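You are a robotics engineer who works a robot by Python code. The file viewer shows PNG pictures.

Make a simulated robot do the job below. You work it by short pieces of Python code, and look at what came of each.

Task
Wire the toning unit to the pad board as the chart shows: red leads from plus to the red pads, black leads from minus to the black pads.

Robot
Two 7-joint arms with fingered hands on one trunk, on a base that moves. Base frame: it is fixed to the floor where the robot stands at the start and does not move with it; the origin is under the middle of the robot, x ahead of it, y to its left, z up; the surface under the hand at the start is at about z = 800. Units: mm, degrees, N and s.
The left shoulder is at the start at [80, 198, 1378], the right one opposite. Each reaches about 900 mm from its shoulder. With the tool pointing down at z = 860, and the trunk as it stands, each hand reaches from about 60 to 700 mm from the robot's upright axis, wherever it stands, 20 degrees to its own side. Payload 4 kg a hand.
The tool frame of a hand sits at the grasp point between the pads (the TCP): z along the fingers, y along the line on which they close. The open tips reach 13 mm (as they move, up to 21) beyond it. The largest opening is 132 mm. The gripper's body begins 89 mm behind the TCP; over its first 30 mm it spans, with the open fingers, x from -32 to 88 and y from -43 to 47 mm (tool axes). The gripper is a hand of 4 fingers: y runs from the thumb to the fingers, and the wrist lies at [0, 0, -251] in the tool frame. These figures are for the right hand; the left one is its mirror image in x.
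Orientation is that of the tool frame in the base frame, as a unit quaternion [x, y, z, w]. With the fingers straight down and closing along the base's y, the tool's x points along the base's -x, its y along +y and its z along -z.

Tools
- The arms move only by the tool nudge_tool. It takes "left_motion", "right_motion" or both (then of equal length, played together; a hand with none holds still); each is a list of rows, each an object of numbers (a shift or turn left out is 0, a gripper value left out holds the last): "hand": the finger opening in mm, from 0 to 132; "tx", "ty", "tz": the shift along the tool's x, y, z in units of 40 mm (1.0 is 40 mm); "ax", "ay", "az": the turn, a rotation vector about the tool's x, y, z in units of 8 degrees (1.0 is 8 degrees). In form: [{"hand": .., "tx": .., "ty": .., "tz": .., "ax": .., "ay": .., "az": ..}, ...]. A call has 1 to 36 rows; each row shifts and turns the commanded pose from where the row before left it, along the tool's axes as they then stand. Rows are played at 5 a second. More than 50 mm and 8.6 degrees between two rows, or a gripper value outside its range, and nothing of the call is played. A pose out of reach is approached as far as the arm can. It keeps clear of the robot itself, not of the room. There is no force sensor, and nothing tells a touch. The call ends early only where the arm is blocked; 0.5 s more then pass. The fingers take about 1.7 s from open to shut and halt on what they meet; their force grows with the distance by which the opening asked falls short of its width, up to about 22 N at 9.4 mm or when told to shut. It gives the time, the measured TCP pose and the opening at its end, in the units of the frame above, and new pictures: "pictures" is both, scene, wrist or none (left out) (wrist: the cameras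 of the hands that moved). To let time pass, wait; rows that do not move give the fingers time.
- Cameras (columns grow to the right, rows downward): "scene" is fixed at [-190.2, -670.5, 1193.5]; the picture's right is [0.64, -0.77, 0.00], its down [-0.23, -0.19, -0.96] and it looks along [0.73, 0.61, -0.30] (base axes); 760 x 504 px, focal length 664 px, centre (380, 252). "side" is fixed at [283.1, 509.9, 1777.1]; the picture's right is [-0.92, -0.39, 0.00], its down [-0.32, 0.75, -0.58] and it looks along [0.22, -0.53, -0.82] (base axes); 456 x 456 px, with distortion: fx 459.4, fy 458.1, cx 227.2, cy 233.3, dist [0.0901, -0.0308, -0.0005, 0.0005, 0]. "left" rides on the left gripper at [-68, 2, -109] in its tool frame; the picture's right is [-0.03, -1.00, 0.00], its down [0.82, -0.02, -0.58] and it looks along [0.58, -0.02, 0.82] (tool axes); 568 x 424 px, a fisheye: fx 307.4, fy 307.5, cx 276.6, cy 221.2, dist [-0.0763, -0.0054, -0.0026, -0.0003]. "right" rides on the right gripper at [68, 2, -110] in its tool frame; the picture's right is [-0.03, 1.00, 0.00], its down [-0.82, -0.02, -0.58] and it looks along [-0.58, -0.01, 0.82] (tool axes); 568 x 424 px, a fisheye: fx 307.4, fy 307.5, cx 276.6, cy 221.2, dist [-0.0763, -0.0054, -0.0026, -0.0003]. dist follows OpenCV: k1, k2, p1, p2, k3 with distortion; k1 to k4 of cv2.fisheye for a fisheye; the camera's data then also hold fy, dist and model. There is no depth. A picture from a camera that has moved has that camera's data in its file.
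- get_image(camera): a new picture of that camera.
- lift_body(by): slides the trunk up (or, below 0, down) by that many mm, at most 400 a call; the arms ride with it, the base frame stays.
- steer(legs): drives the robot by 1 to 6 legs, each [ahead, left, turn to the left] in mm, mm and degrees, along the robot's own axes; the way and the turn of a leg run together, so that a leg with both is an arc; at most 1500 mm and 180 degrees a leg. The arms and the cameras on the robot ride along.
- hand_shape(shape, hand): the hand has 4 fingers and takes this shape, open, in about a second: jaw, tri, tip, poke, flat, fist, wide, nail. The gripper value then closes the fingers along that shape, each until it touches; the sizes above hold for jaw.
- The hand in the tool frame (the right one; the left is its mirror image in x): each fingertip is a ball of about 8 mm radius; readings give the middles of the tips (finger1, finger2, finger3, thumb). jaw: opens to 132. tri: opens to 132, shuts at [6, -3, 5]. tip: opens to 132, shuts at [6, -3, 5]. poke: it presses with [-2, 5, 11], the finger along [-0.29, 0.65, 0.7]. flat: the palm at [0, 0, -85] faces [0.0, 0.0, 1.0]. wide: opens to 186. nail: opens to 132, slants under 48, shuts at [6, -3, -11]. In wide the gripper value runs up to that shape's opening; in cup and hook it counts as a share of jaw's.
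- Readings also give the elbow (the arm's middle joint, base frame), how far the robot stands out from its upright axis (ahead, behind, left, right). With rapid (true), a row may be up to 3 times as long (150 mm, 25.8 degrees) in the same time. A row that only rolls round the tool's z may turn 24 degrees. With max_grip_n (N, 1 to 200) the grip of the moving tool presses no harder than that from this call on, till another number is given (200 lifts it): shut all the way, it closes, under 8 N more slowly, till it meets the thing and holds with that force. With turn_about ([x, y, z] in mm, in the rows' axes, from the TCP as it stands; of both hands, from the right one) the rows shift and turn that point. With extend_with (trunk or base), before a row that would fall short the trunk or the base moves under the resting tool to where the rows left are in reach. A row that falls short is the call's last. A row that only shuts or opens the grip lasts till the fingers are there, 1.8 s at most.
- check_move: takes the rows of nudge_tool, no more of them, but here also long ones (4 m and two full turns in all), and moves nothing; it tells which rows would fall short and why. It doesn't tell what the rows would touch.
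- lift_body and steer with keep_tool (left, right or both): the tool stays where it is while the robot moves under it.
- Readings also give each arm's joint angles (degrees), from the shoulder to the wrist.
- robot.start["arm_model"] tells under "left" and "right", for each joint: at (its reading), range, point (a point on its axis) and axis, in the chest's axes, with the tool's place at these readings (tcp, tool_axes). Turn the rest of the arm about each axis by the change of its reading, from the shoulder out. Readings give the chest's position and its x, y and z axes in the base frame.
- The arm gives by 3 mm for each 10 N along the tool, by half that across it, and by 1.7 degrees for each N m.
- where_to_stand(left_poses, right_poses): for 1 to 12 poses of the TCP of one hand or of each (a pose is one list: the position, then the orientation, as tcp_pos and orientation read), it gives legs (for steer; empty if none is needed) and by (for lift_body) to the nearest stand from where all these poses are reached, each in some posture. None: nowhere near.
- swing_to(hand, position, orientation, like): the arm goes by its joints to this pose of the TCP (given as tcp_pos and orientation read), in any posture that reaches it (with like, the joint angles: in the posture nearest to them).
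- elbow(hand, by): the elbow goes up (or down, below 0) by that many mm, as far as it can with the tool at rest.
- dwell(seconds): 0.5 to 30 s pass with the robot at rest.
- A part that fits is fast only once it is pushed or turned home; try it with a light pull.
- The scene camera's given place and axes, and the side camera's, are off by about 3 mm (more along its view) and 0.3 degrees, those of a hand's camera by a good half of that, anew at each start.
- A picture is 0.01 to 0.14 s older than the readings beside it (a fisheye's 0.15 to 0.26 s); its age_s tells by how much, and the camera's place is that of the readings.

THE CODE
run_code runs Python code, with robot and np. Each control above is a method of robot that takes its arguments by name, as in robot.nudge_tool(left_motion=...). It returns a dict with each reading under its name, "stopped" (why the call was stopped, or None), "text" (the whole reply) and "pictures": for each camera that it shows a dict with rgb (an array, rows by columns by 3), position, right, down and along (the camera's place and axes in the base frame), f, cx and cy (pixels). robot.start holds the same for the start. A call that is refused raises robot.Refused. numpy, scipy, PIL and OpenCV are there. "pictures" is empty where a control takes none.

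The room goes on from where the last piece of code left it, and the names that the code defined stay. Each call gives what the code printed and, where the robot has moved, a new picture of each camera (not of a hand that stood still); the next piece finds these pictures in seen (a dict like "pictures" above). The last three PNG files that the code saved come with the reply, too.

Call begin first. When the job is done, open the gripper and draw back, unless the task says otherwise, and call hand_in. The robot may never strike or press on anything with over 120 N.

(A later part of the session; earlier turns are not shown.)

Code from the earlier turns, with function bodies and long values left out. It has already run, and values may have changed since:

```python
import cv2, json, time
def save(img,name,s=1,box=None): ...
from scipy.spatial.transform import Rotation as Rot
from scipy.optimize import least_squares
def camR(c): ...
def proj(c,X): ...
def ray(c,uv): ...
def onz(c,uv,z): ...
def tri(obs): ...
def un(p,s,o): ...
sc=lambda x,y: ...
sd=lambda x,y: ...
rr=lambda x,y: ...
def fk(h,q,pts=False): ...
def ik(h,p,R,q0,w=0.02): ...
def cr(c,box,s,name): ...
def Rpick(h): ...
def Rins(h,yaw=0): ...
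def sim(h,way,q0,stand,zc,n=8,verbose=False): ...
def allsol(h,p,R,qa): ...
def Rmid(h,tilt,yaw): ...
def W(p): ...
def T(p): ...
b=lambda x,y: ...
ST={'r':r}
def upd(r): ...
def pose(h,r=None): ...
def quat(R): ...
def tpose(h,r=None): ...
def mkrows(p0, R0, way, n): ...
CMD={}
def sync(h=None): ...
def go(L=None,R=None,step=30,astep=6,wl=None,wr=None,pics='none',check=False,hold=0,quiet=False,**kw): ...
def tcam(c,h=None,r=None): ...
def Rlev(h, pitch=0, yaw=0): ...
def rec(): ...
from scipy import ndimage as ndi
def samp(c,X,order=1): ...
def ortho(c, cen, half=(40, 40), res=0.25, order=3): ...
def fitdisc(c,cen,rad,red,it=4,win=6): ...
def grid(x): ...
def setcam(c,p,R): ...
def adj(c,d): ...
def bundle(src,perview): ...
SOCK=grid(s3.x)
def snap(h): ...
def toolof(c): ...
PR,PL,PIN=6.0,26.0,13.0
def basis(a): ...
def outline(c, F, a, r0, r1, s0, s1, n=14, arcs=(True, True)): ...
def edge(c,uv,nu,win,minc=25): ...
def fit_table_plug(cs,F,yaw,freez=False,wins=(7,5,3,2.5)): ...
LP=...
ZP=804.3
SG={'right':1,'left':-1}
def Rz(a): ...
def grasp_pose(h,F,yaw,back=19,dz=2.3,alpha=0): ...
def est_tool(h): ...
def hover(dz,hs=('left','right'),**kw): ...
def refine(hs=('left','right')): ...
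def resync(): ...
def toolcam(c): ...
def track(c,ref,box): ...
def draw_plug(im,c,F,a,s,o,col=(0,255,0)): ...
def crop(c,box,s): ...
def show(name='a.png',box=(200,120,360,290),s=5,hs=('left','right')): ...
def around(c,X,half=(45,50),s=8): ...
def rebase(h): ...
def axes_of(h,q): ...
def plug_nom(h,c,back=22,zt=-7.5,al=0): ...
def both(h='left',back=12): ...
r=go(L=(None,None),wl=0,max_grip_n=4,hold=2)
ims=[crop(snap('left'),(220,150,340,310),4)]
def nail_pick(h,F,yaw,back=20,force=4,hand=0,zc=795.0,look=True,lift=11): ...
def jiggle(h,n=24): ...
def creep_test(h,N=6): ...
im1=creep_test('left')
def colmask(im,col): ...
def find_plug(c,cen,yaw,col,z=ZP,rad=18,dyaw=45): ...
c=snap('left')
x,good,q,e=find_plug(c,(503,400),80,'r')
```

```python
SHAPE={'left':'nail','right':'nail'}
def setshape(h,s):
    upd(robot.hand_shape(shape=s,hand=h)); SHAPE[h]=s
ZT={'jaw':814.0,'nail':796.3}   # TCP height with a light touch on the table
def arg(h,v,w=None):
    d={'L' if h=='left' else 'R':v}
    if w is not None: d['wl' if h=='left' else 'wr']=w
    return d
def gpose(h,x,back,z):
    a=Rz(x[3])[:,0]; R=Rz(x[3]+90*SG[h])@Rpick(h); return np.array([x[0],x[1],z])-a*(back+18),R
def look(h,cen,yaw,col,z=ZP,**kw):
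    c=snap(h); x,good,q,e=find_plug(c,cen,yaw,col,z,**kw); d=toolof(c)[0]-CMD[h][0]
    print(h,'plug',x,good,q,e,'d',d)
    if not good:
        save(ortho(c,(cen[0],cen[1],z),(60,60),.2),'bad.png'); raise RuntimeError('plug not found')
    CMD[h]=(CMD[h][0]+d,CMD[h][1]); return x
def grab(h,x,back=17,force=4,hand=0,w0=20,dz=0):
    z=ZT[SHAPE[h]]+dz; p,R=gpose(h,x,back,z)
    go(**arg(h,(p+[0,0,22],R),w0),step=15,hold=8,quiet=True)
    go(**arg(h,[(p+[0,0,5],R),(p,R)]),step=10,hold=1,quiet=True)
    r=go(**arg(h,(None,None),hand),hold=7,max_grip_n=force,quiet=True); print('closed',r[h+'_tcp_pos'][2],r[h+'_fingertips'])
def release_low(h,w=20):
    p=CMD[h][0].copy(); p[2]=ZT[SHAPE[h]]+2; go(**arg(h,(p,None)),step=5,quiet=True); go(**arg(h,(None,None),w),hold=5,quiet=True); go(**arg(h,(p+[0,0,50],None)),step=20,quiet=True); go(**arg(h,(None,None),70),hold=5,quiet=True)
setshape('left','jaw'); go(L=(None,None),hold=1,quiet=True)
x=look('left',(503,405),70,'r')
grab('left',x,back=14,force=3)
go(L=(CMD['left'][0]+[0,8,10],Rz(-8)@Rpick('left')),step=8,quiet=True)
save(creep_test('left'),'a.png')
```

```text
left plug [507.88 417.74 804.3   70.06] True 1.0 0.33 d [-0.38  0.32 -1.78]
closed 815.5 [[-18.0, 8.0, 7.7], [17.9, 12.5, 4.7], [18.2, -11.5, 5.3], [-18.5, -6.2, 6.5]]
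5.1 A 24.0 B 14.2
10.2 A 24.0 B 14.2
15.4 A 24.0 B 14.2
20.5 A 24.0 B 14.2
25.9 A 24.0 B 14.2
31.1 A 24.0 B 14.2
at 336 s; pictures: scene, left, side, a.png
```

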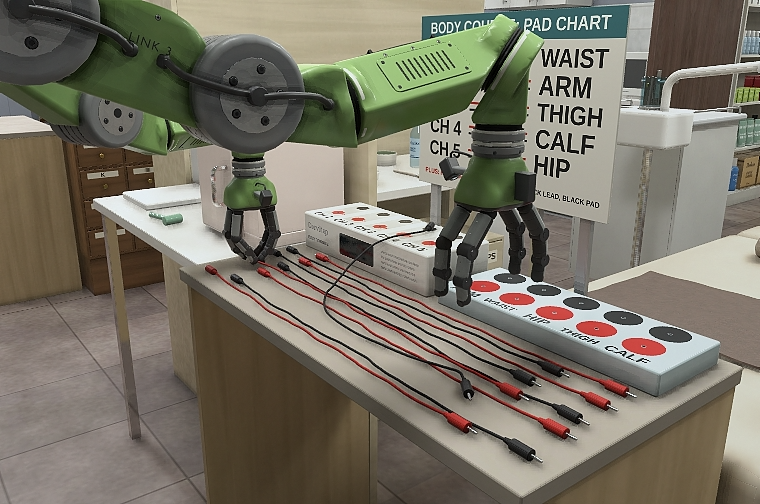

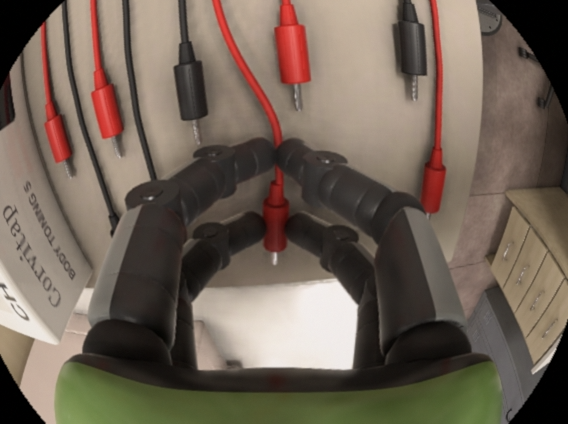

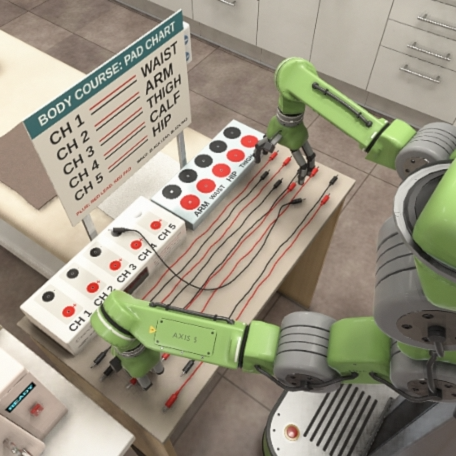

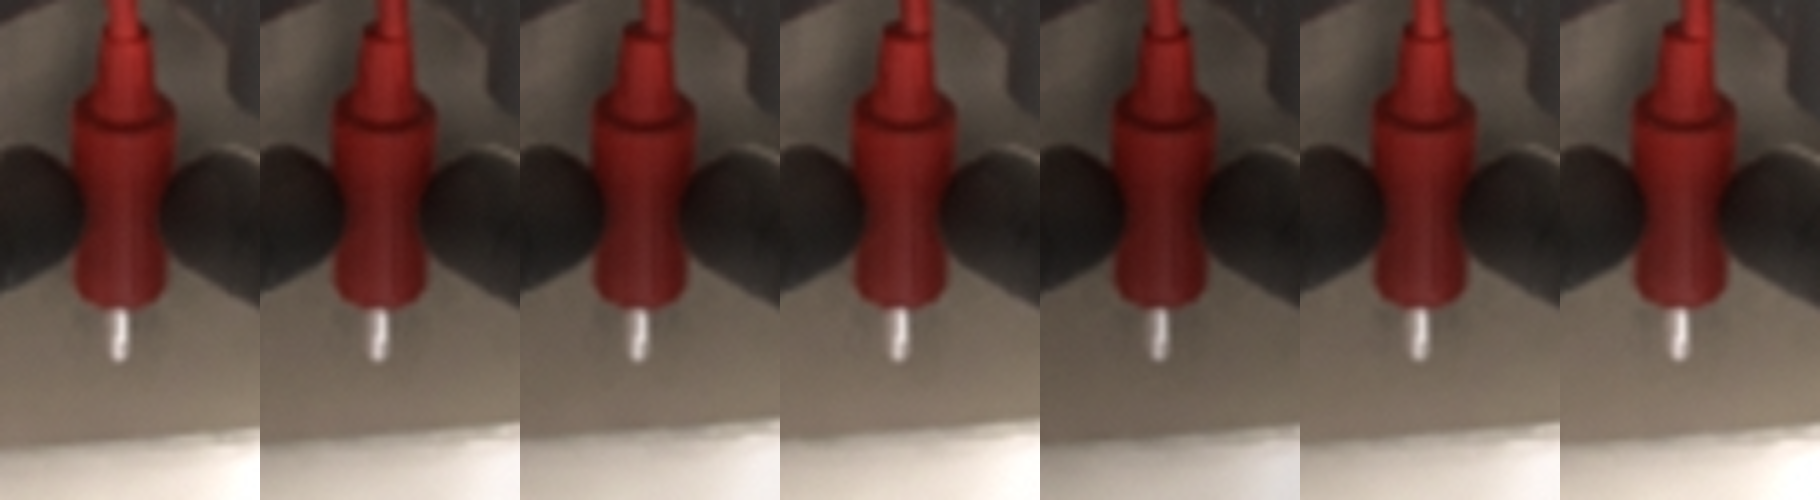

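```python
def inhand_shift(c,ref):
    return [track(c,ref,b)[0].round(2) for b in [(264,180,288,212),(262,240,288,270)]]
p0,R0_=CMD['left']; p0=p0+[0,-5,18]
go(L=(p0,R0_),step=3,hold=1,quiet=True); ref=snap('left'); ims=[crop(ref,(245,175,310,300),4)]
Rt=Rot.from_euler('y',-25,degrees=True).as_matrix()@R0_
for ast in [1,1,2,4,4]:
    r=go(L=[(p0,Rt),(p0,R0_)],astep=ast,hold=1,quiet=True); c=snap('left'); ims.append(crop(c,(245,175,310,300),4))
    f=np.array(r['left_fingertips']); print(ast,r['t'],inhand_shift(c,ref),(f[1,1]-f[2,1]).round(1))
save(np.hstack(ims),'a.png')
```

```text
1 348.3 [array([ 0.2 , -0.29]), array([-0.02, -0.52])] 24.0
1 359.0 [array([-11.61,  23.68]), array([-5.57, 22.79])] 15.0
2 364.7 [array([-11.66,  23.63]), array([-24.08,  23.33])] 15.0
4 367.9 [array([-11.69,  23.76]), array([-24.24,  23.35])] 15.0
4 371.5 [array([-11.96,  23.59]), array([23.45, 20.18])] 15.0
at 371 s; pictures: scene, left, side, a.png
```

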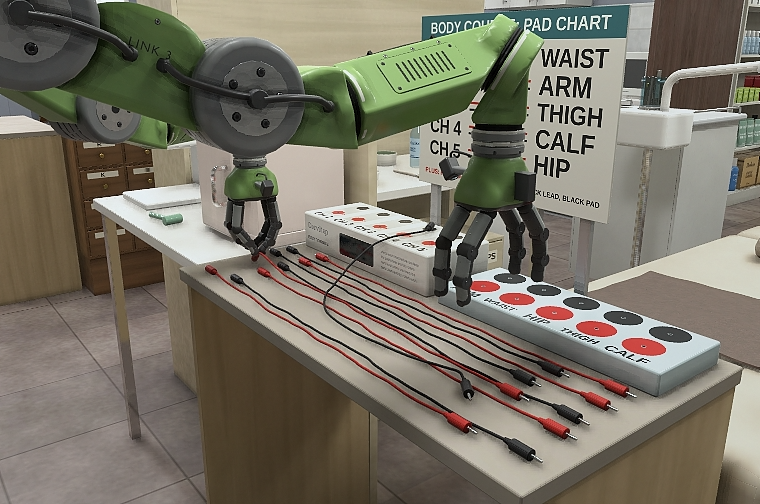

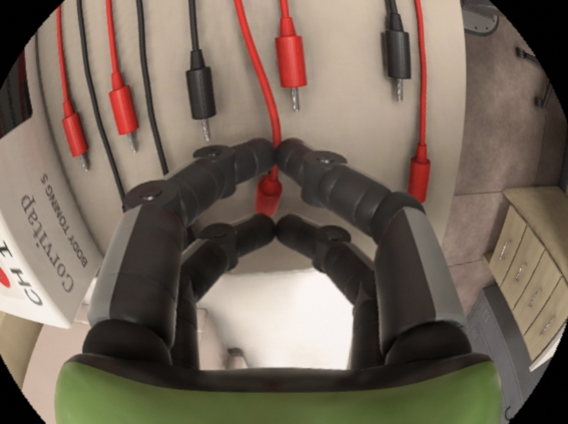

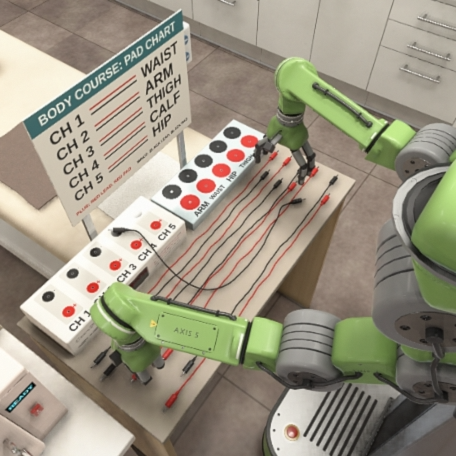

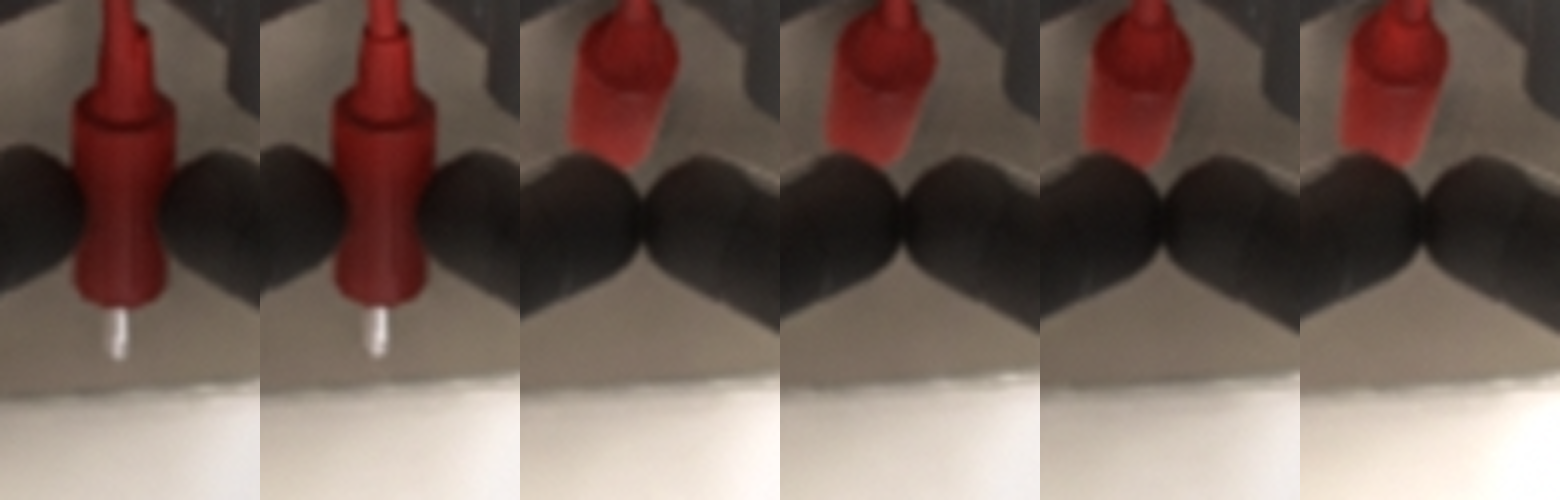

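```python
go(L=[((497,398,830),Rz(-4)@Rpick('left')),((497,404,817),Rpick('left'))],step=6,quiet=True)
go(L=(None,None),wl=22,hold=6,quiet=True); go(L=((497,404,880),None),step=15,quiet=True)
ims=[]
for shp in ['flat','poke','fist','wide']:
    r=upd(robot.hand_shape(shape=shp,hand='right')); print(shp,r['right_width'],r['right_fingertips'])
    for w in [60,20,0]:
        try:
            r=go(R=(None,None),wr=w,hold=8,quiet=True); print('  ',w,r['right_width'],r['right_fingertips'])
            if w==20: ims.append(snap('right')['rgb'])
        except robot.Refused as ex: print('refused',ex); break
save(np.vstack([np.hstack(ims[:2]),np.hstack(ims[2:])]) if len(ims)==4 else np.hstack(ims),'a.png',1.2)
```

```text
flat 0.0 [[17.3, 30.0, 17.9], [-18.0, 12.7, 15.4], [-17.6, -12.8, 14.7], [18.3, 20.9, 3.9]]
   60 0.0 [[17.9, 32.4, 17.0], [-18.1, 9.6, 13.7], [-18.5, -9.4, 14.5], [18.8, 22.1, 3.0]]
   20 0.0 [[17.9, 32.4, 17.0], [-18.1, 9.6, 13.7], [-18.5, -9.4, 14.5], [18.8, 22.1, 3.0]]
   0 0.0 [[17.9, 32.4, 17.0], [-18.1, 9.6, 13.7], [-18.5, -9.4, 14.5], [18.8, 22.1, 3.0]]
poke 0.0 [[17.9, 8.6, -30.8], [-17.0, 8.6, -30.6], [-17.5, -9.9, -30.3], [2.2, 4.5, 4.5]]
   60 0.0 [[18.2, 10.8, -32.3], [-18.1, 11.2, -33.3], [-18.1, -11.0, -33.0], [0.0, 0.1, 5.3]]
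   20 0.0 [[18.2, 10.8, -32.3], [-18.1, 11.2, -33.3], [-18.1, -11.0, -33.0], [0.0, 0.1, 5.3]]
   0 0.0 [[18.2, 10.8, -32.3], [-18.1, 11.2, -33.3], [-18.1, -11.0, -33.0], [0.0, 0.1, 5.3]]
fist 0.0 [[17.4, -19.6, -5.9], [-18.4, 6.9, 7.7], [-17.8, -2.0, 6.1], [8.8, 10.7, -5.8]]
   60 0.0 [[18.4, -22.8, -8.2], [-18.6, -15.0, -37.9], [-17.8, 12.0, -92.4], [10.8, 8.0, -6.4]]
   20 0.0 [[18.4, -22.8, -8.2], [-18.6, -15.0, -37.9], [-17.8, 12.0, -92.4], [10.8, 8.0, -6.4]]
   0 0.0 [[18.4, -22.8, -8.2], [-18.6, -15.0, -37.9], [-17.8, 12.0, -92.4], [10.8, 8.0, -6.4]]
wide 151.4 [[17.9, 72.1, 6.1], [-17.8, 81.4, 0.2], [-18.3, -73.4, 5.9], [16.2, -94.2, -8.4]]
   60 59.9 [[18.1, 37.7, 4.1], [-17.5, 38.4, 4.6], [-18.3, -37.8, 6.2], [17.3, -37.8, 5.6]]
   20 18.1 [[18.3, 16.6, 3.9], [-18.7, 17.5, 4.8], [-18.4, -16.2, 5.9], [17.7, -18.2, 6.4]]
   0 0.1 [[17.8, 4.8, 4.1], [-17.8, 5.1, 3.6], [-17.7, -5.0, 5.0], [17.1, -3.9, 4.3]]
at 438 s; pictures: scene, right, left, side, a.png
```

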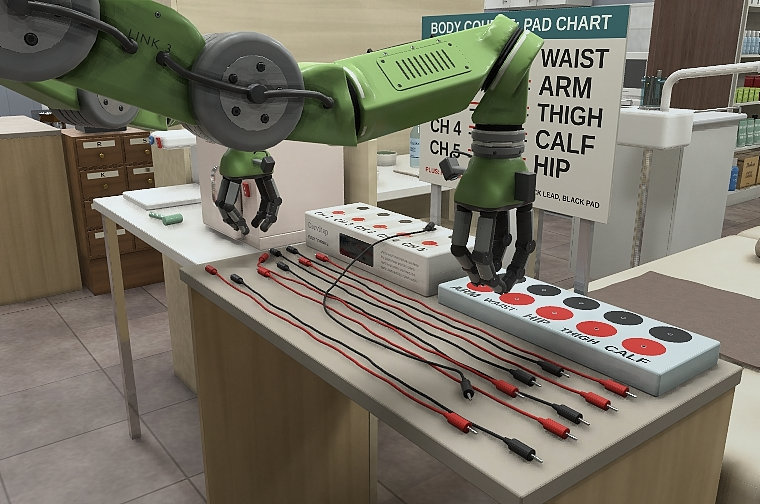

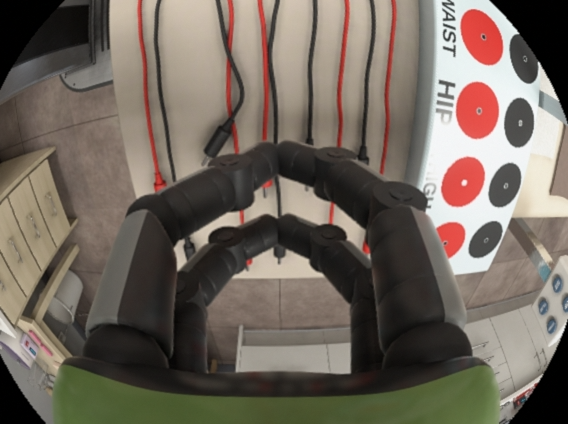

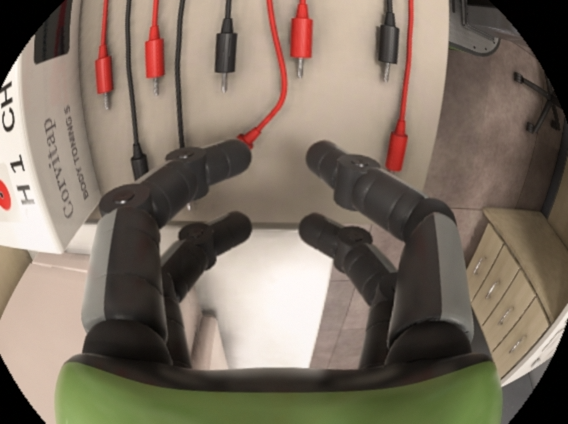

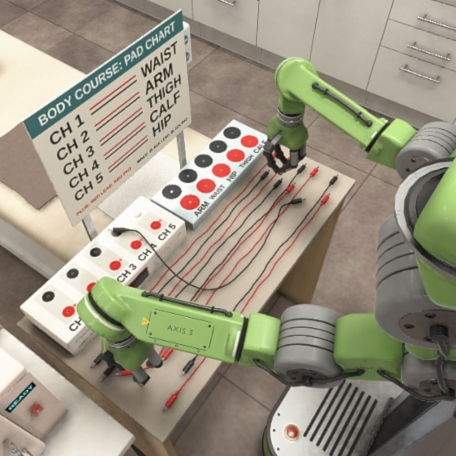

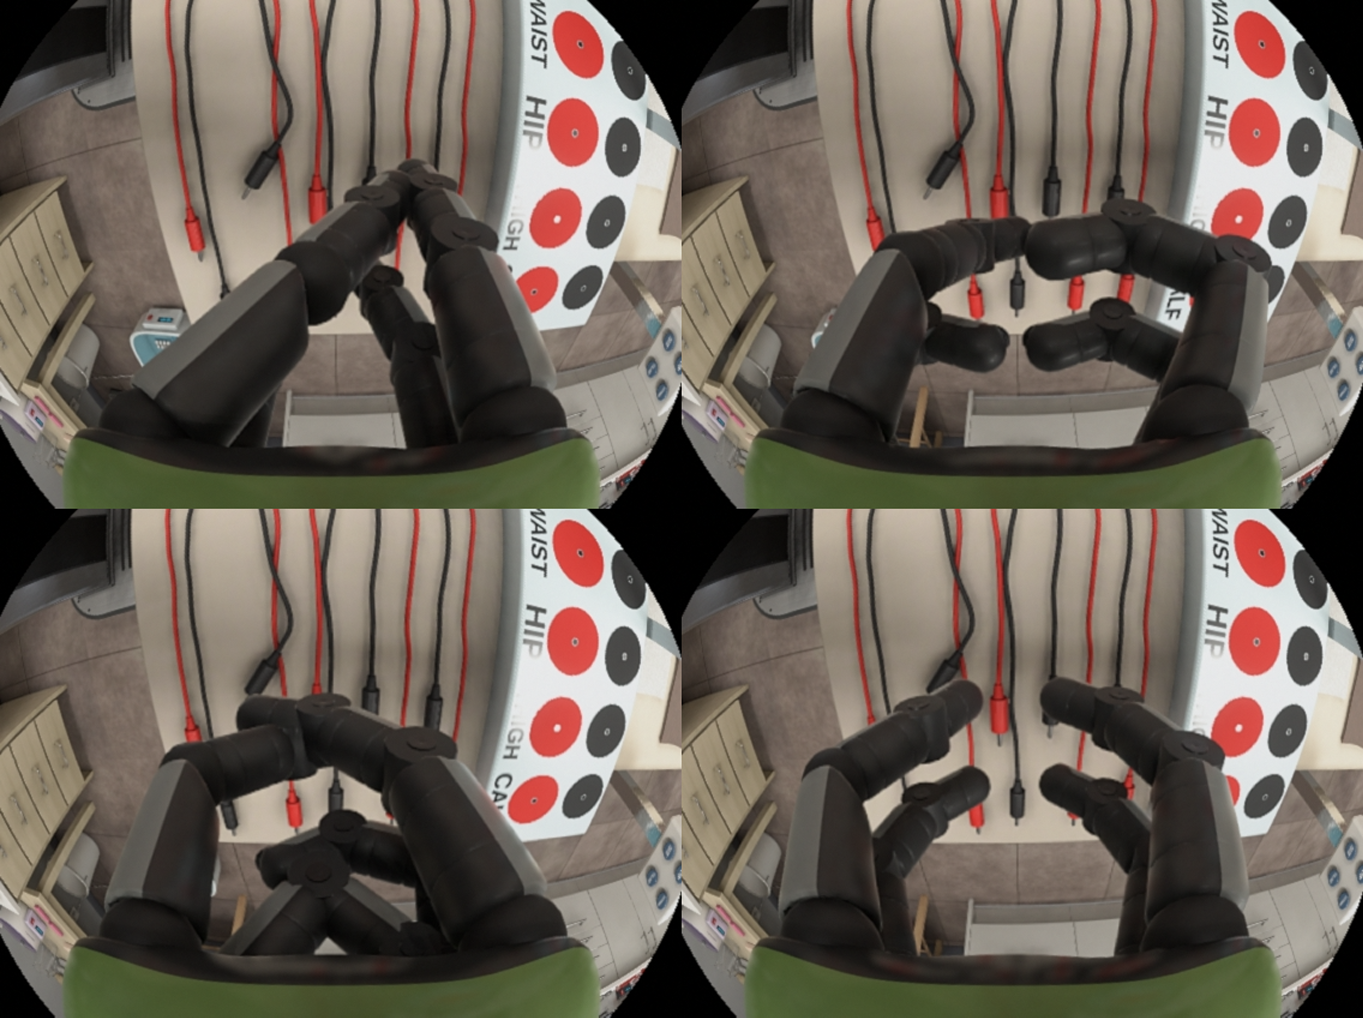

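```python
setshape('right','jaw'); setshape('left','nail')
RF=np.diag([-1.,1,-1])
def Rvert(h,yaw): return Rz(yaw+90*SG[h])@Rpick(h)   # yaw = direction the pin points
go(L=[((520,330,950),Rvert('left',70)),((600,230,960),Rvert('left',20)),((660,200,950),Rvert('left',0))],R=((500,-150,920),None),wl=110,wr=110,step=25,astep=6,hold=2)
cL=snap('left'); cR=snap('right')
save(np.hstack([ortho(cL,(715,200,879),(80,80),.2),ortho(cR,(490,-150,ZP),(80,80),.2)]),'a.png')
```

```text
left at [658.5 199.  952. ] err [-1.5 -1.   2. ] [ 0.4 -0.3 -0.4] w 108.1 q [-5, 18, 51, 31, 43, -124, -42] zc 1372.1
right at [ 500.  -152.   921.2] err [ 0.  -2.   1.2] [-0.1 -0.1  0.3] w 109.9 q [0, -34, 85, 48, 43, -124, 42] zc 1372.1
at 445 s; pictures: scene, right, left, side, a.png
```

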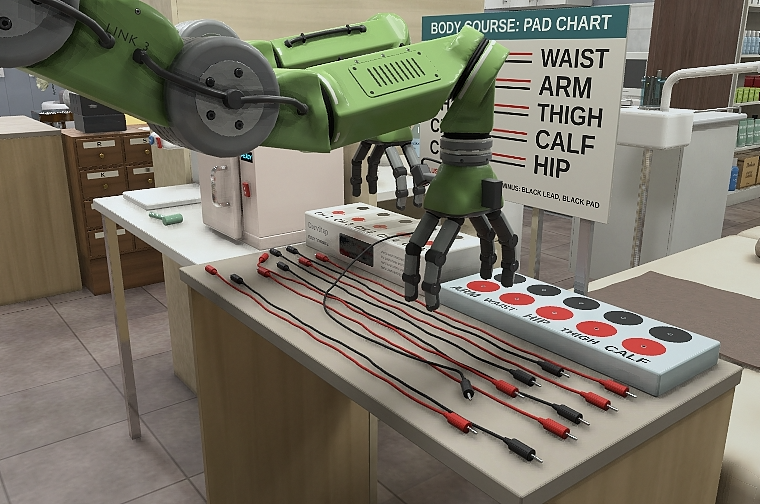

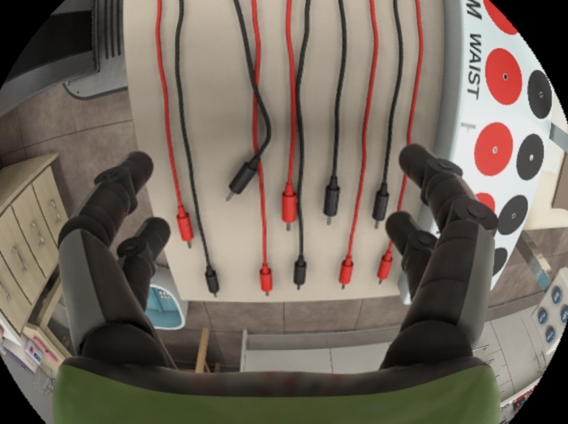

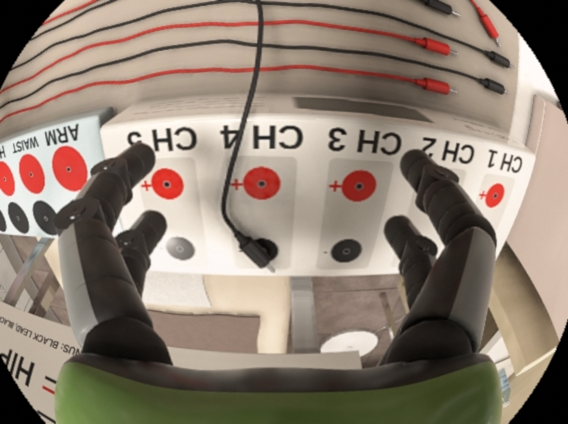

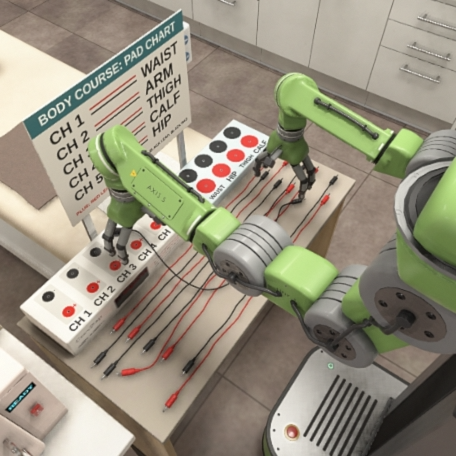

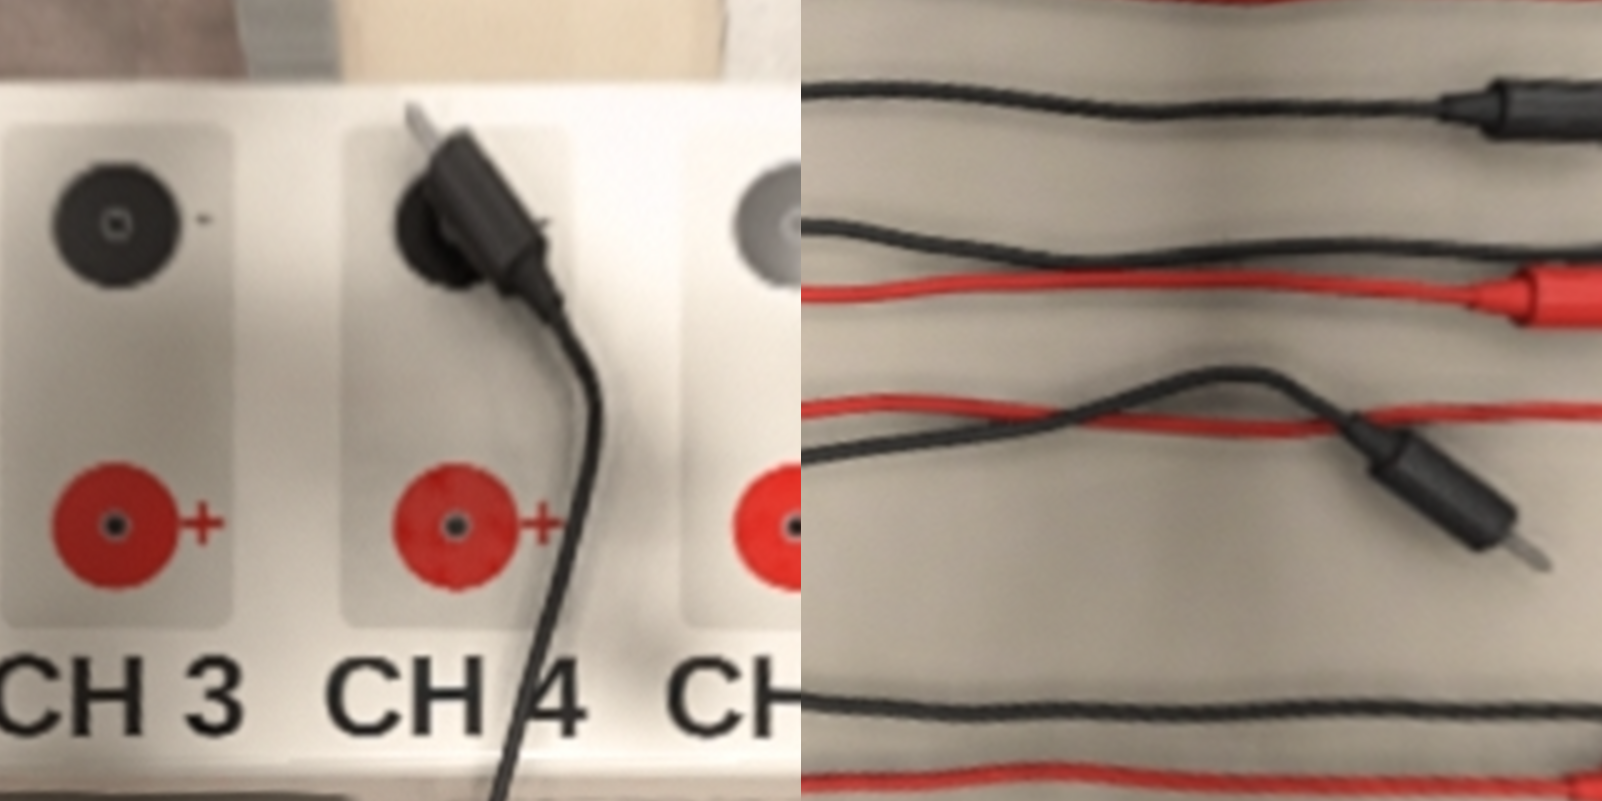

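```python
def disc_edges(c,win=3.0,maxd=330):
    th=np.linspace(0,2*np.pi,60,endpoint=False); dirs=np.stack([np.cos(th),np.sin(th),0*th],1); E=[]
    for n,X in SOCK.items():
        if np.linalg.norm(X-c['position'])>maxd or (X-c['position'])@c['along']<20: continue
        rad=13.0 if n[0].isdigit() else 26.15
        Pt=X+dirs*rad; uv=proj(c,Pt); tg=proj(c,Pt+np.cross([0,0,1],dirs)*.2)-uv; nu=np.stack([tg[:,1],-tg[:,0]],1); nu/=np.linalg.norm(nu,axis=1)[:,None]
        sgn=np.sign(((proj(c,Pt+dirs*.2)-uv)*nu).sum(1)); nu*=sgn[:,None]
        ins=(uv[:,0]>8)&(uv[:,0]<560)&(uv[:,1]>8)&(uv[:,1]<365)&(np.hypot(uv[:,0]-276,uv[:,1]-221)<285)
        if ins.sum()<5: continue
        if 'f32' not in c: c['f32']=c['rgb'].astype(np.float32)
        e,ok,g=edge(c,uv,nu,win,18)
        S_=lambda q:np.stack([ndi.map_coordinates(c['f32'][...,k],[q[:,1],q[:,0]],order=1,mode='nearest') for k in range(3)],-1)
        a=S_(e-nu*2); b=S_(e+nu*2)
        ok=ok&ins&(b[:,1]-a[:,1]>35)&(np.abs(b[:,0]-b[:,1])<30)
        if n[-1]=='r': ok&=(a[:,0]-a[:,1]>45)
        else: ok&=(np.abs(a[:,0]-a[:,1])<20)
        for i in np.where(ok)[0]: E.append((Pt[i],e[i],nu[i],n))
    return E
def locate(c,verbose=False):
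    c0=c; d=np.zeros(6); b=0
    for win,fs in ((5,.7),(3,.25),(2,.15)):
        E=disc_edges(c,win)
        if len(E)<40: print('locate: few edges',len(E)); c0['nedge']=len(E); return c0
        X=np.array([e[0] for e in E]); uv=np.array([e[1] for e in E]); nu=np.array([e[2] for e in E])
        def f(y): return np.r_[(((uv-proj(adj(c0,y[:6]),X))*nu).sum(1)-y[6])/fs,y[:6]/[1.5,1.5,1.5,.12,.12,.12]*2,y[6]/.3]
        from scipy.optimize import least_squares as ls
        def rho(z):
            n=len(X); r=np.vstack([z,np.ones_like(z),np.zeros_like(z)]); t=1+z[:n]; r[0,:n]=np.log(t); r[1,:n]=1/t; r[2,:n]=-1/t**2; return r
        s=ls(f,np.r_[d,b],loss=rho); d=s.x[:6]; b=s.x[6]; c=adj(c0,d)
    res=s.fun[:len(X)]*fs; c['nedge']=int((np.abs(res)<.3).sum())
    if verbose: print('locate',c['h'],len(X),c['nedge'],'med',np.median(np.abs(res)).round(3),'shift',c['position']-c0['position'],d[3:],'bias',round(b,2),sorted(set(e[3] for e in E)))
    return c
cL=locate(cL,True); cR=locate(cR,True)
ZU=SOCK['3r'][2]; ZB=SOCK['HIPr'][2]; print(ZU,ZB)
CMD['left']=(toolof(cL)[0],CMD['left'][1])
go(L=((692,165,910),Rvert('left',-10)),wl=24,step=20,hold=8)
c=locate(snap('left'),True); p,R=toolof(c); print(p)
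im=ortho(c,(700,170,ZU+2),(70,60),.2)
for t in ST['r']['left_fingertips']:
    X=p+R@np.array(t); cv2.circle(im,(int((230-X[1])/.2),int((770-X[0])/.2)),40,(0,255,0),1)
save(im,'a.png')
```

```text
locate left 451 405 med 0.106 shift [-0.2   1.18 -0.31] [-0.1  -0.06  0.03] bias -0.09 ['1r', '2b', '3b', '3r', '4b', '4r', '5b', '5r', 'ARMr']
locate right 202 200 med 0.088 shift [ 0.98  0.61 -0.11] [-0.03 -0.05 -0.01] bias 0.04 ['HIPb', 'HIPr', 'THIGHr', 'WAISTb', 'WAISTr']
873.6056127723808 832.8115457642971
left at [691.7 164.7 910. ] err [-0.3 -0.3  0. ] [ 0.   0.  -0.2] w 23.7 q [-8, 33, 32, 26, 36, -111, -56] zc 1372.0
locate left 442 413 med 0.09 shift [-0.06  0.54  0.37] [-0.16  0.1   0.02] bias -0.13 ['1b', '1r', '2b', '2r', '3b', '3r', '4b', '4r', '5b', 'ARMb', 'ARMr', 'WAISTr']
[692.7  164.73 910.37]
at 448 s; pictures: scene, left, side, a.png
```

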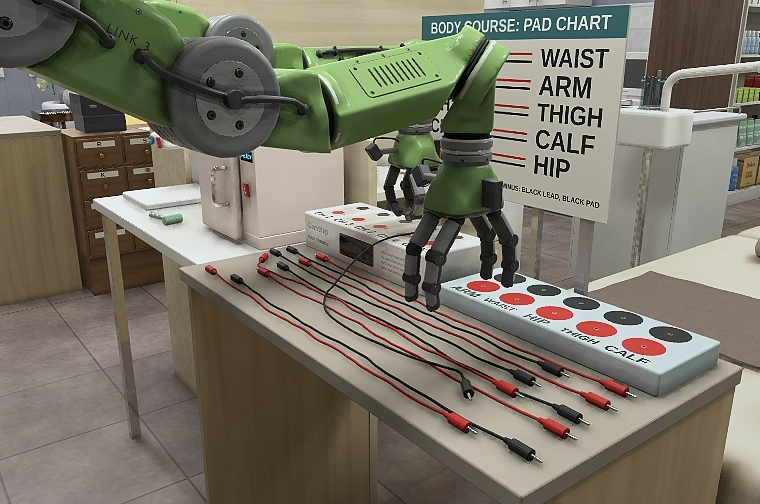

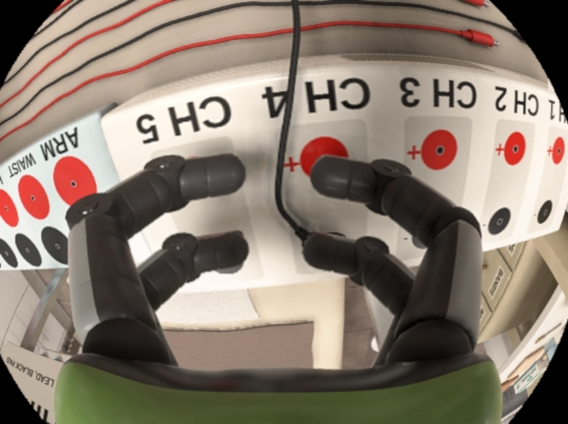

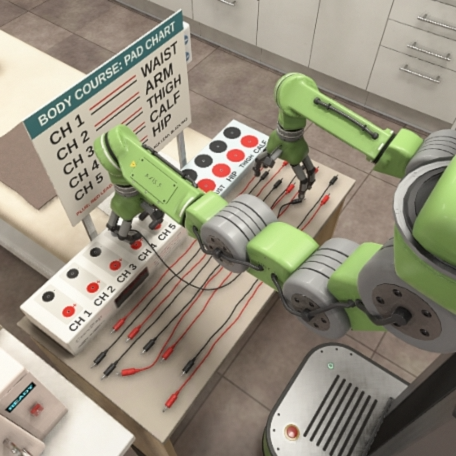

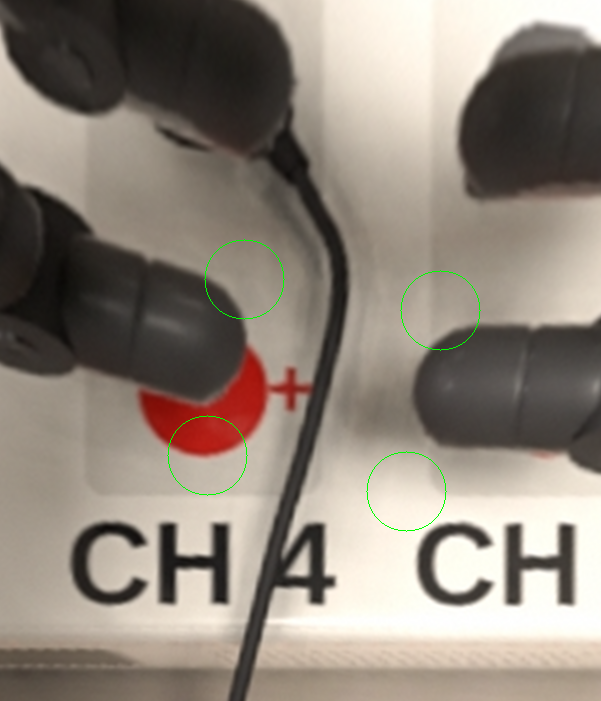

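```python
for z in [878,874,872,870.5]:
    go(L=((692,165,z),None),step=12,hold=1,quiet=True); print(z,toolof(locate(snap('left')))[0])
r=go(L=(None,None),wl=0,max_grip_n=4,hold=7,quiet=True); print(r['left_fingertips'])
go(L=[((692,165,874),None),((640,172,874),Rvert('left',-5))],step=6,hold=1)
c=locate(snap('left')); save(ortho(c,(690,175,ZU+6),(70,60),.2),'b.png')
go(L=(None,None),wl=26,hold=6,quiet=True); go(L=((660,172,915),None),wl=70,step=15,hold=6,quiet=True)
c=locate(snap('left')); save(ortho(c,(690,175,ZU+6),(70,60),.2),'a.png')
```

```text
878 [692.89 165.52 881.87]
874 [692.05 165.26 874.39]
872 [692.76 165.34 872.83]
870.5 [692.7  165.39 871.87]
[[-18.0, 6.1, -10.2], [18.3, 8.0, -9.5], [17.3, -7.5, -9.5], [-17.8, -6.8, -10.5]]
left at [639.6 172.5 873.9] err [-0.4  0.5 -0.1] [ 0.1 -0.3 -0.3] w 0.2 q [-8, 15, 42, 36, 37, -113, -50] zc 1368.3
at 459 s; pictures: scene, left, side, b.png, a.png
```

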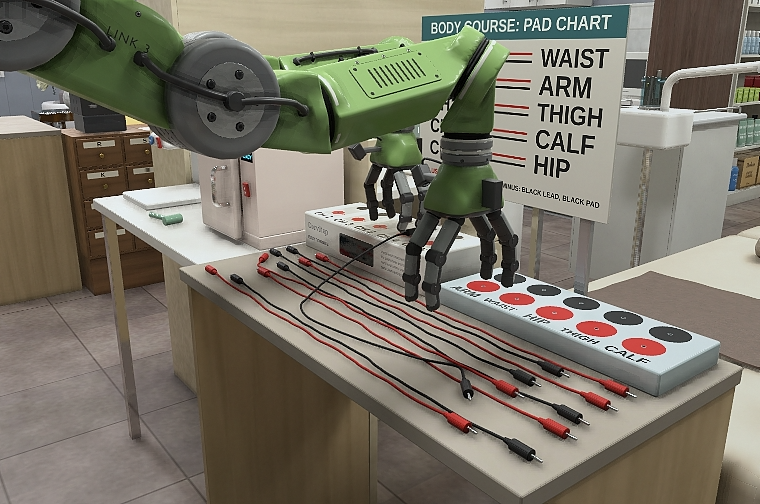

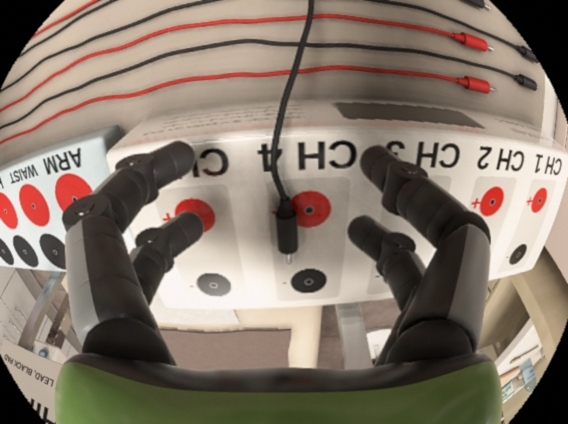

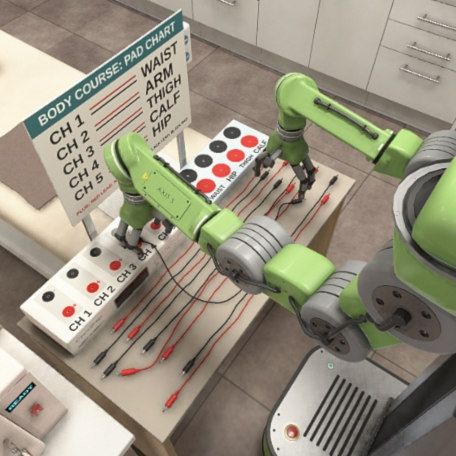

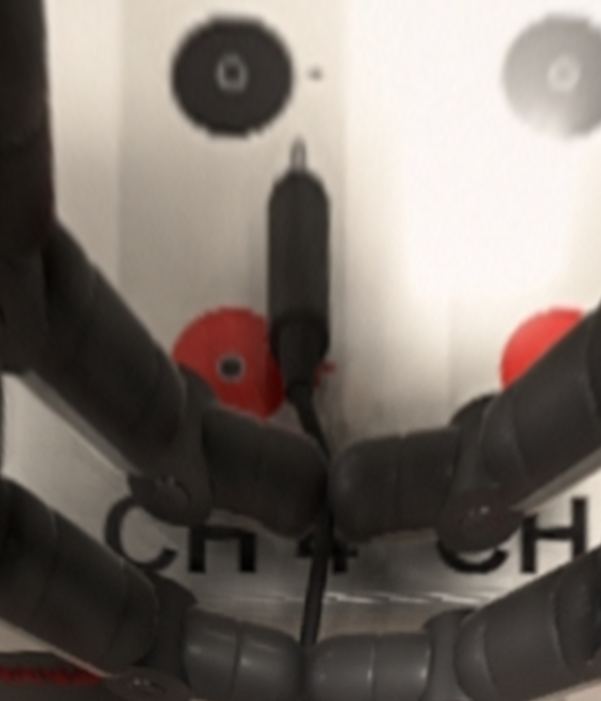

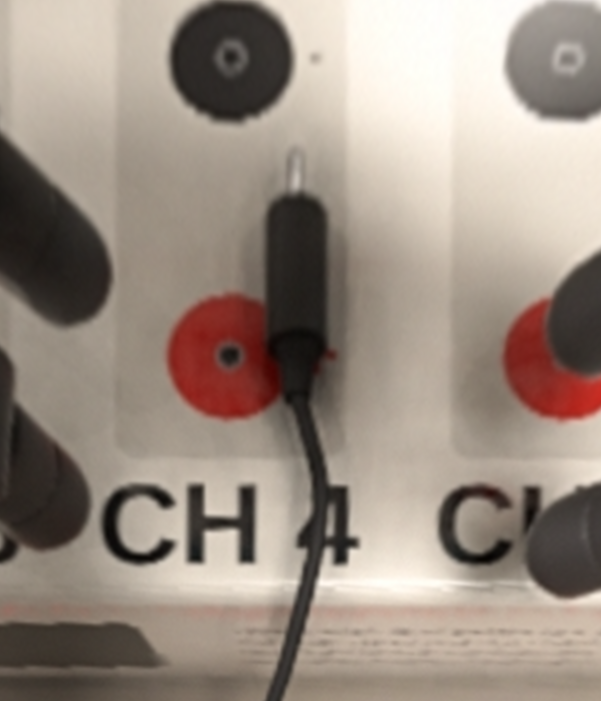

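```python
ZP=805.0
def caps(h,c):
    p,R=toolof(c); out=[]
    for t in c['tips']:
        t=np.array(t,float); sg=np.sign(t[1]) or 1
        if abs(t[1])>34: j=t+[0,sg*2,-24]; k=np.array([t[0],sg*(45+abs(t[1])*.25),-42])
        elif SHAPE[h]=='nail': j=t+[0,sg*24,-2]; k=np.array([t[0],sg*(44+abs(t[1])*.6),-44])
        else: j=t+[0,sg*16,-17]; k=np.array([t[0],sg*(40+abs(t[1])*.4),-44])
        b=np.array([t[0],sg*34,-88]); Wp=lambda q:p+R@q
        out+=[(Wp(t),Wp(j),8.6),(Wp(j),Wp(j+[0,0,-.1]),12),(Wp(j),Wp(k),10),(Wp(k),Wp(b),11.5)]
    return out
_snap0=snap
def snap(h):
    c=_snap0(h)
    if h in SG: c['tips']=ST['r'][h+'_fingertips']
    return c
def hidden(c,uv,cp,marg=0.6):
    d=ray(c,uv); o=c['position']; m=np.zeros(len(uv),bool)
    for a,b,r in cp:
        for s in np.linspace(0,1,max(2,int(np.linalg.norm(b-a)/2))):
            w=a+(b-a)*s-o; m|=(np.linalg.norm(np.cross(d,w),axis=1)<r+marg)&(d@w>0)
    return m
PARTS=[(PR,PR,-PL,0,16,(True,True)),(2.5,3.5,-PL-10,-PL-3.5,4,(False,False))]
def plug_outline(c,F,a):
    o=[outline(c,F,a,r0,r1,s0,s1,n,ar) for r0,r1,s0,s1,n,ar in PARTS]
    return np.vstack([q[0] for q in o]),np.vstack([q[1] for q in o])
def fit_hand(h,cams,x0,sig=(.3,1,2.5,3,4),wins=(4,3,2),bias=None,dbg=None):
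    # x = front-face centre in the tool frame (3), axis tilts toward y and z (deg); cams[0] is the hand's own camera
    p,R=toolof(cams[0]); cp=sum([caps(c['h'],c) for c in cams],[])
    def world(x): 
        a=np.array([-SG[h],np.tan(np.radians(x[3])),np.tan(np.radians(x[4]))]); return p+R@x[:3],R@a/np.linalg.norm(a)
    x=np.array(x0,float); x0=x.copy(); b=np.zeros(len(cams))
    for w in wins:
        E=[]
        for c in cams:
            uv,nu=plug_outline(c,*world(x)); e,ok,g=edge(c,uv,nu,w,12); ok&=~hidden(c,uv,cp); E.append((e,ok))
        def f(y):
            o=[]
            for i,(c,(e,ok)) in enumerate(zip(cams,E)):
                uv,nu=plug_outline(c,*world(y[:5])); r_=(((e-uv)*nu).sum(1)-y[5+i])[ok]/.25; o.append(np.sign(r_)*np.sqrt(np.log1p(r_**2)))
            return np.r_[np.concatenate(o),(y[:5]-x0)/sig,y[5:]/.15]
        s=least_squares(f,np.r_[x,b]); x=s.x[:5]; b=s.x[5:]
    F,a=world(x)
    if dbg is not None:
        for c,(e,ok) in zip(cams,E):
            sc_=6 if c is cams[0] else 10; im,o=around(c,F-a*10,(40,60) if c is cams[0] else (24,36),sc_)
            uv,nu=plug_outline(c,F,a); pu,_,_=outline(c,F,a,1.75,1.75,0,PIN,n=4,arcs=(False,True))
            for q,k in list(zip(uv,ok))+[(q,False) for q in pu]:
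                q=(q-o+.5)*sc_-.5; cv2.circle(im,(int(round(q[0])),int(round(q[1]))),2 if k else 1,(0,255,0) if k else (0,160,255),-1)
            dbg.append(im)
    return x,F,a,[int(ok.sum()) for e,ok in E],b
go(R=[((570,-130,950),Rmid('right',35,15)),((620,-90,950),Rlev('right',25,50)),((660,-90,930),Rlev('right',8,68))],step=25,astep=6,quiet=True)
go(L=((685,176,912),Rvert('left',0)),step=15,hold=1,quiet=True)
c=locate(snap('left')); x,good,q,e=find_plug(c,(705,176),0,'b',ZU+6,rad=8,dyaw=12); print(x,good,q,e)
CMD['left']=(toolof(c)[0],CMD['left'][1])
assert good
grab('left',x,back=21,force=5,w0=21,dz=ZU-799)
c=locate(snap('left')); p,R=toolof(c); xg=np.r_[R.T@(x[:3]-p),0,0]; print('expected',xg)
dbg=[]; print(fit_hand('left',[c],xg,sig=(1,1,.3,3,.3),dbg=dbg)); save(dbg[0],'a.png')
```

```text
[716.15 175.84 879.61   0.37] False 0.71 0.38
Traceback (most recent call last):
  File "code50", line 57, in <module>
    assert good
           ^^^^
AssertionError
at 465 s; pictures: scene, right, left, side
```

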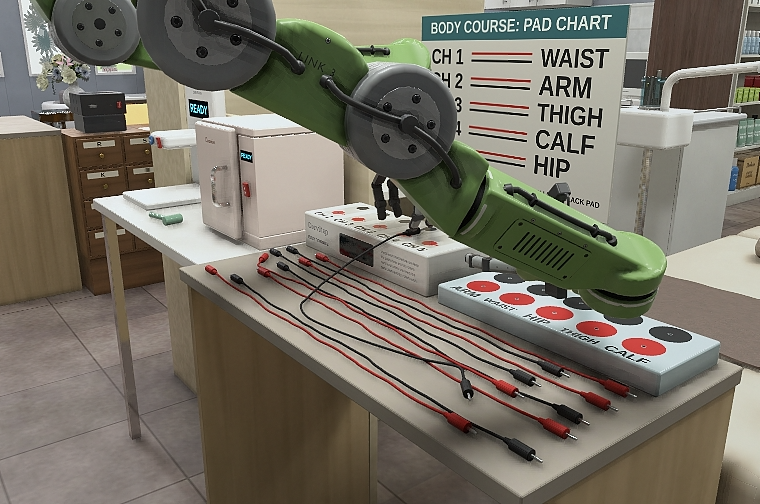

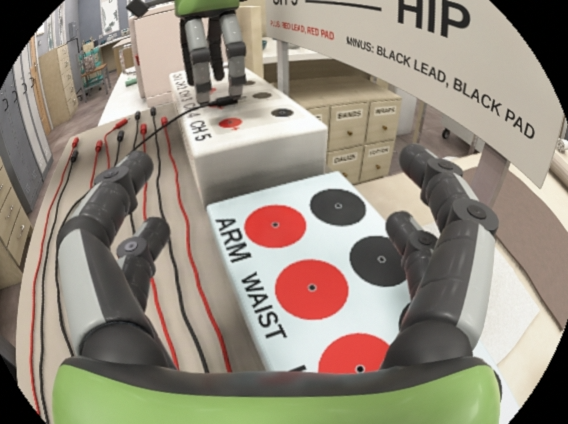

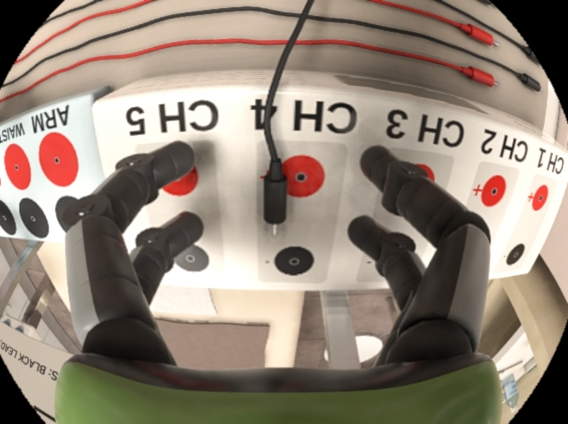

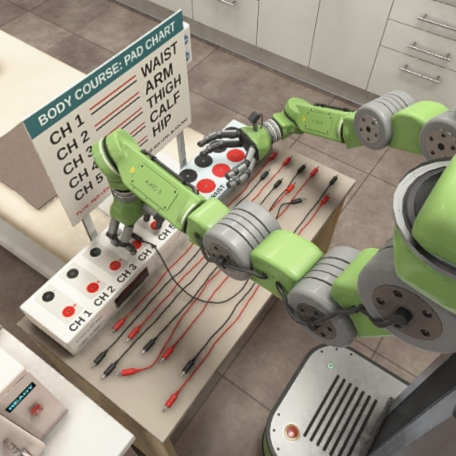

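```python
ZT={'jaw':814.0,'nail':796.0}
grab('left',x,back=21,force=5,w0=21,dz=ZU-799)
c=locate(snap('left')); p,R=toolof(c); xg=np.r_[R.T@(x[:3]-p),0,0]; print('expected',xg)
dbg=[]; o=fit_hand('left',[c],xg,sig=(1,1,.3,3,.3),dbg=dbg); print(o); XH={'left':o[0]}
go(L=(CMD['left'][0]+[0,0,20],None),step=8,hold=1,quiet=True)
c=locate(snap('left')); print(fit_hand('left',[c],XH['left'],dbg=dbg)[0])
go(L=[((660,190,905),Rvert('left',30)),((650,210,910),Rvert('left',60))],step=12,astep=3,hold=1,quiet=True)
c=locate(snap('left')); print(fit_hand('left',[c],XH['left'],dbg=dbg)[0])
save(np.hstack(dbg),'a.png')
```

```text
closed 872.9 [[-17.7, 6.2, -11.4], [18.4, 11.4, -10.8], [18.4, -11.5, -10.8], [-19.2, -7.5, -11.3]]
expected [37.91 -1.94 -7.53  0.    0.  ]
(array([37.98,  0.55, -7.44, -0.41,  0.05]), array([716.23, 173.36, 879.52]), array([1.  , 0.01, 0.  ]), [27], array([-0.04]))
[37.88  0.55 -6.66 -0.11  3.8 ]
[37.89  0.52 -5.87  0.17  4.2 ]
at 478 s; pictures: scene, left, side, a.png
```

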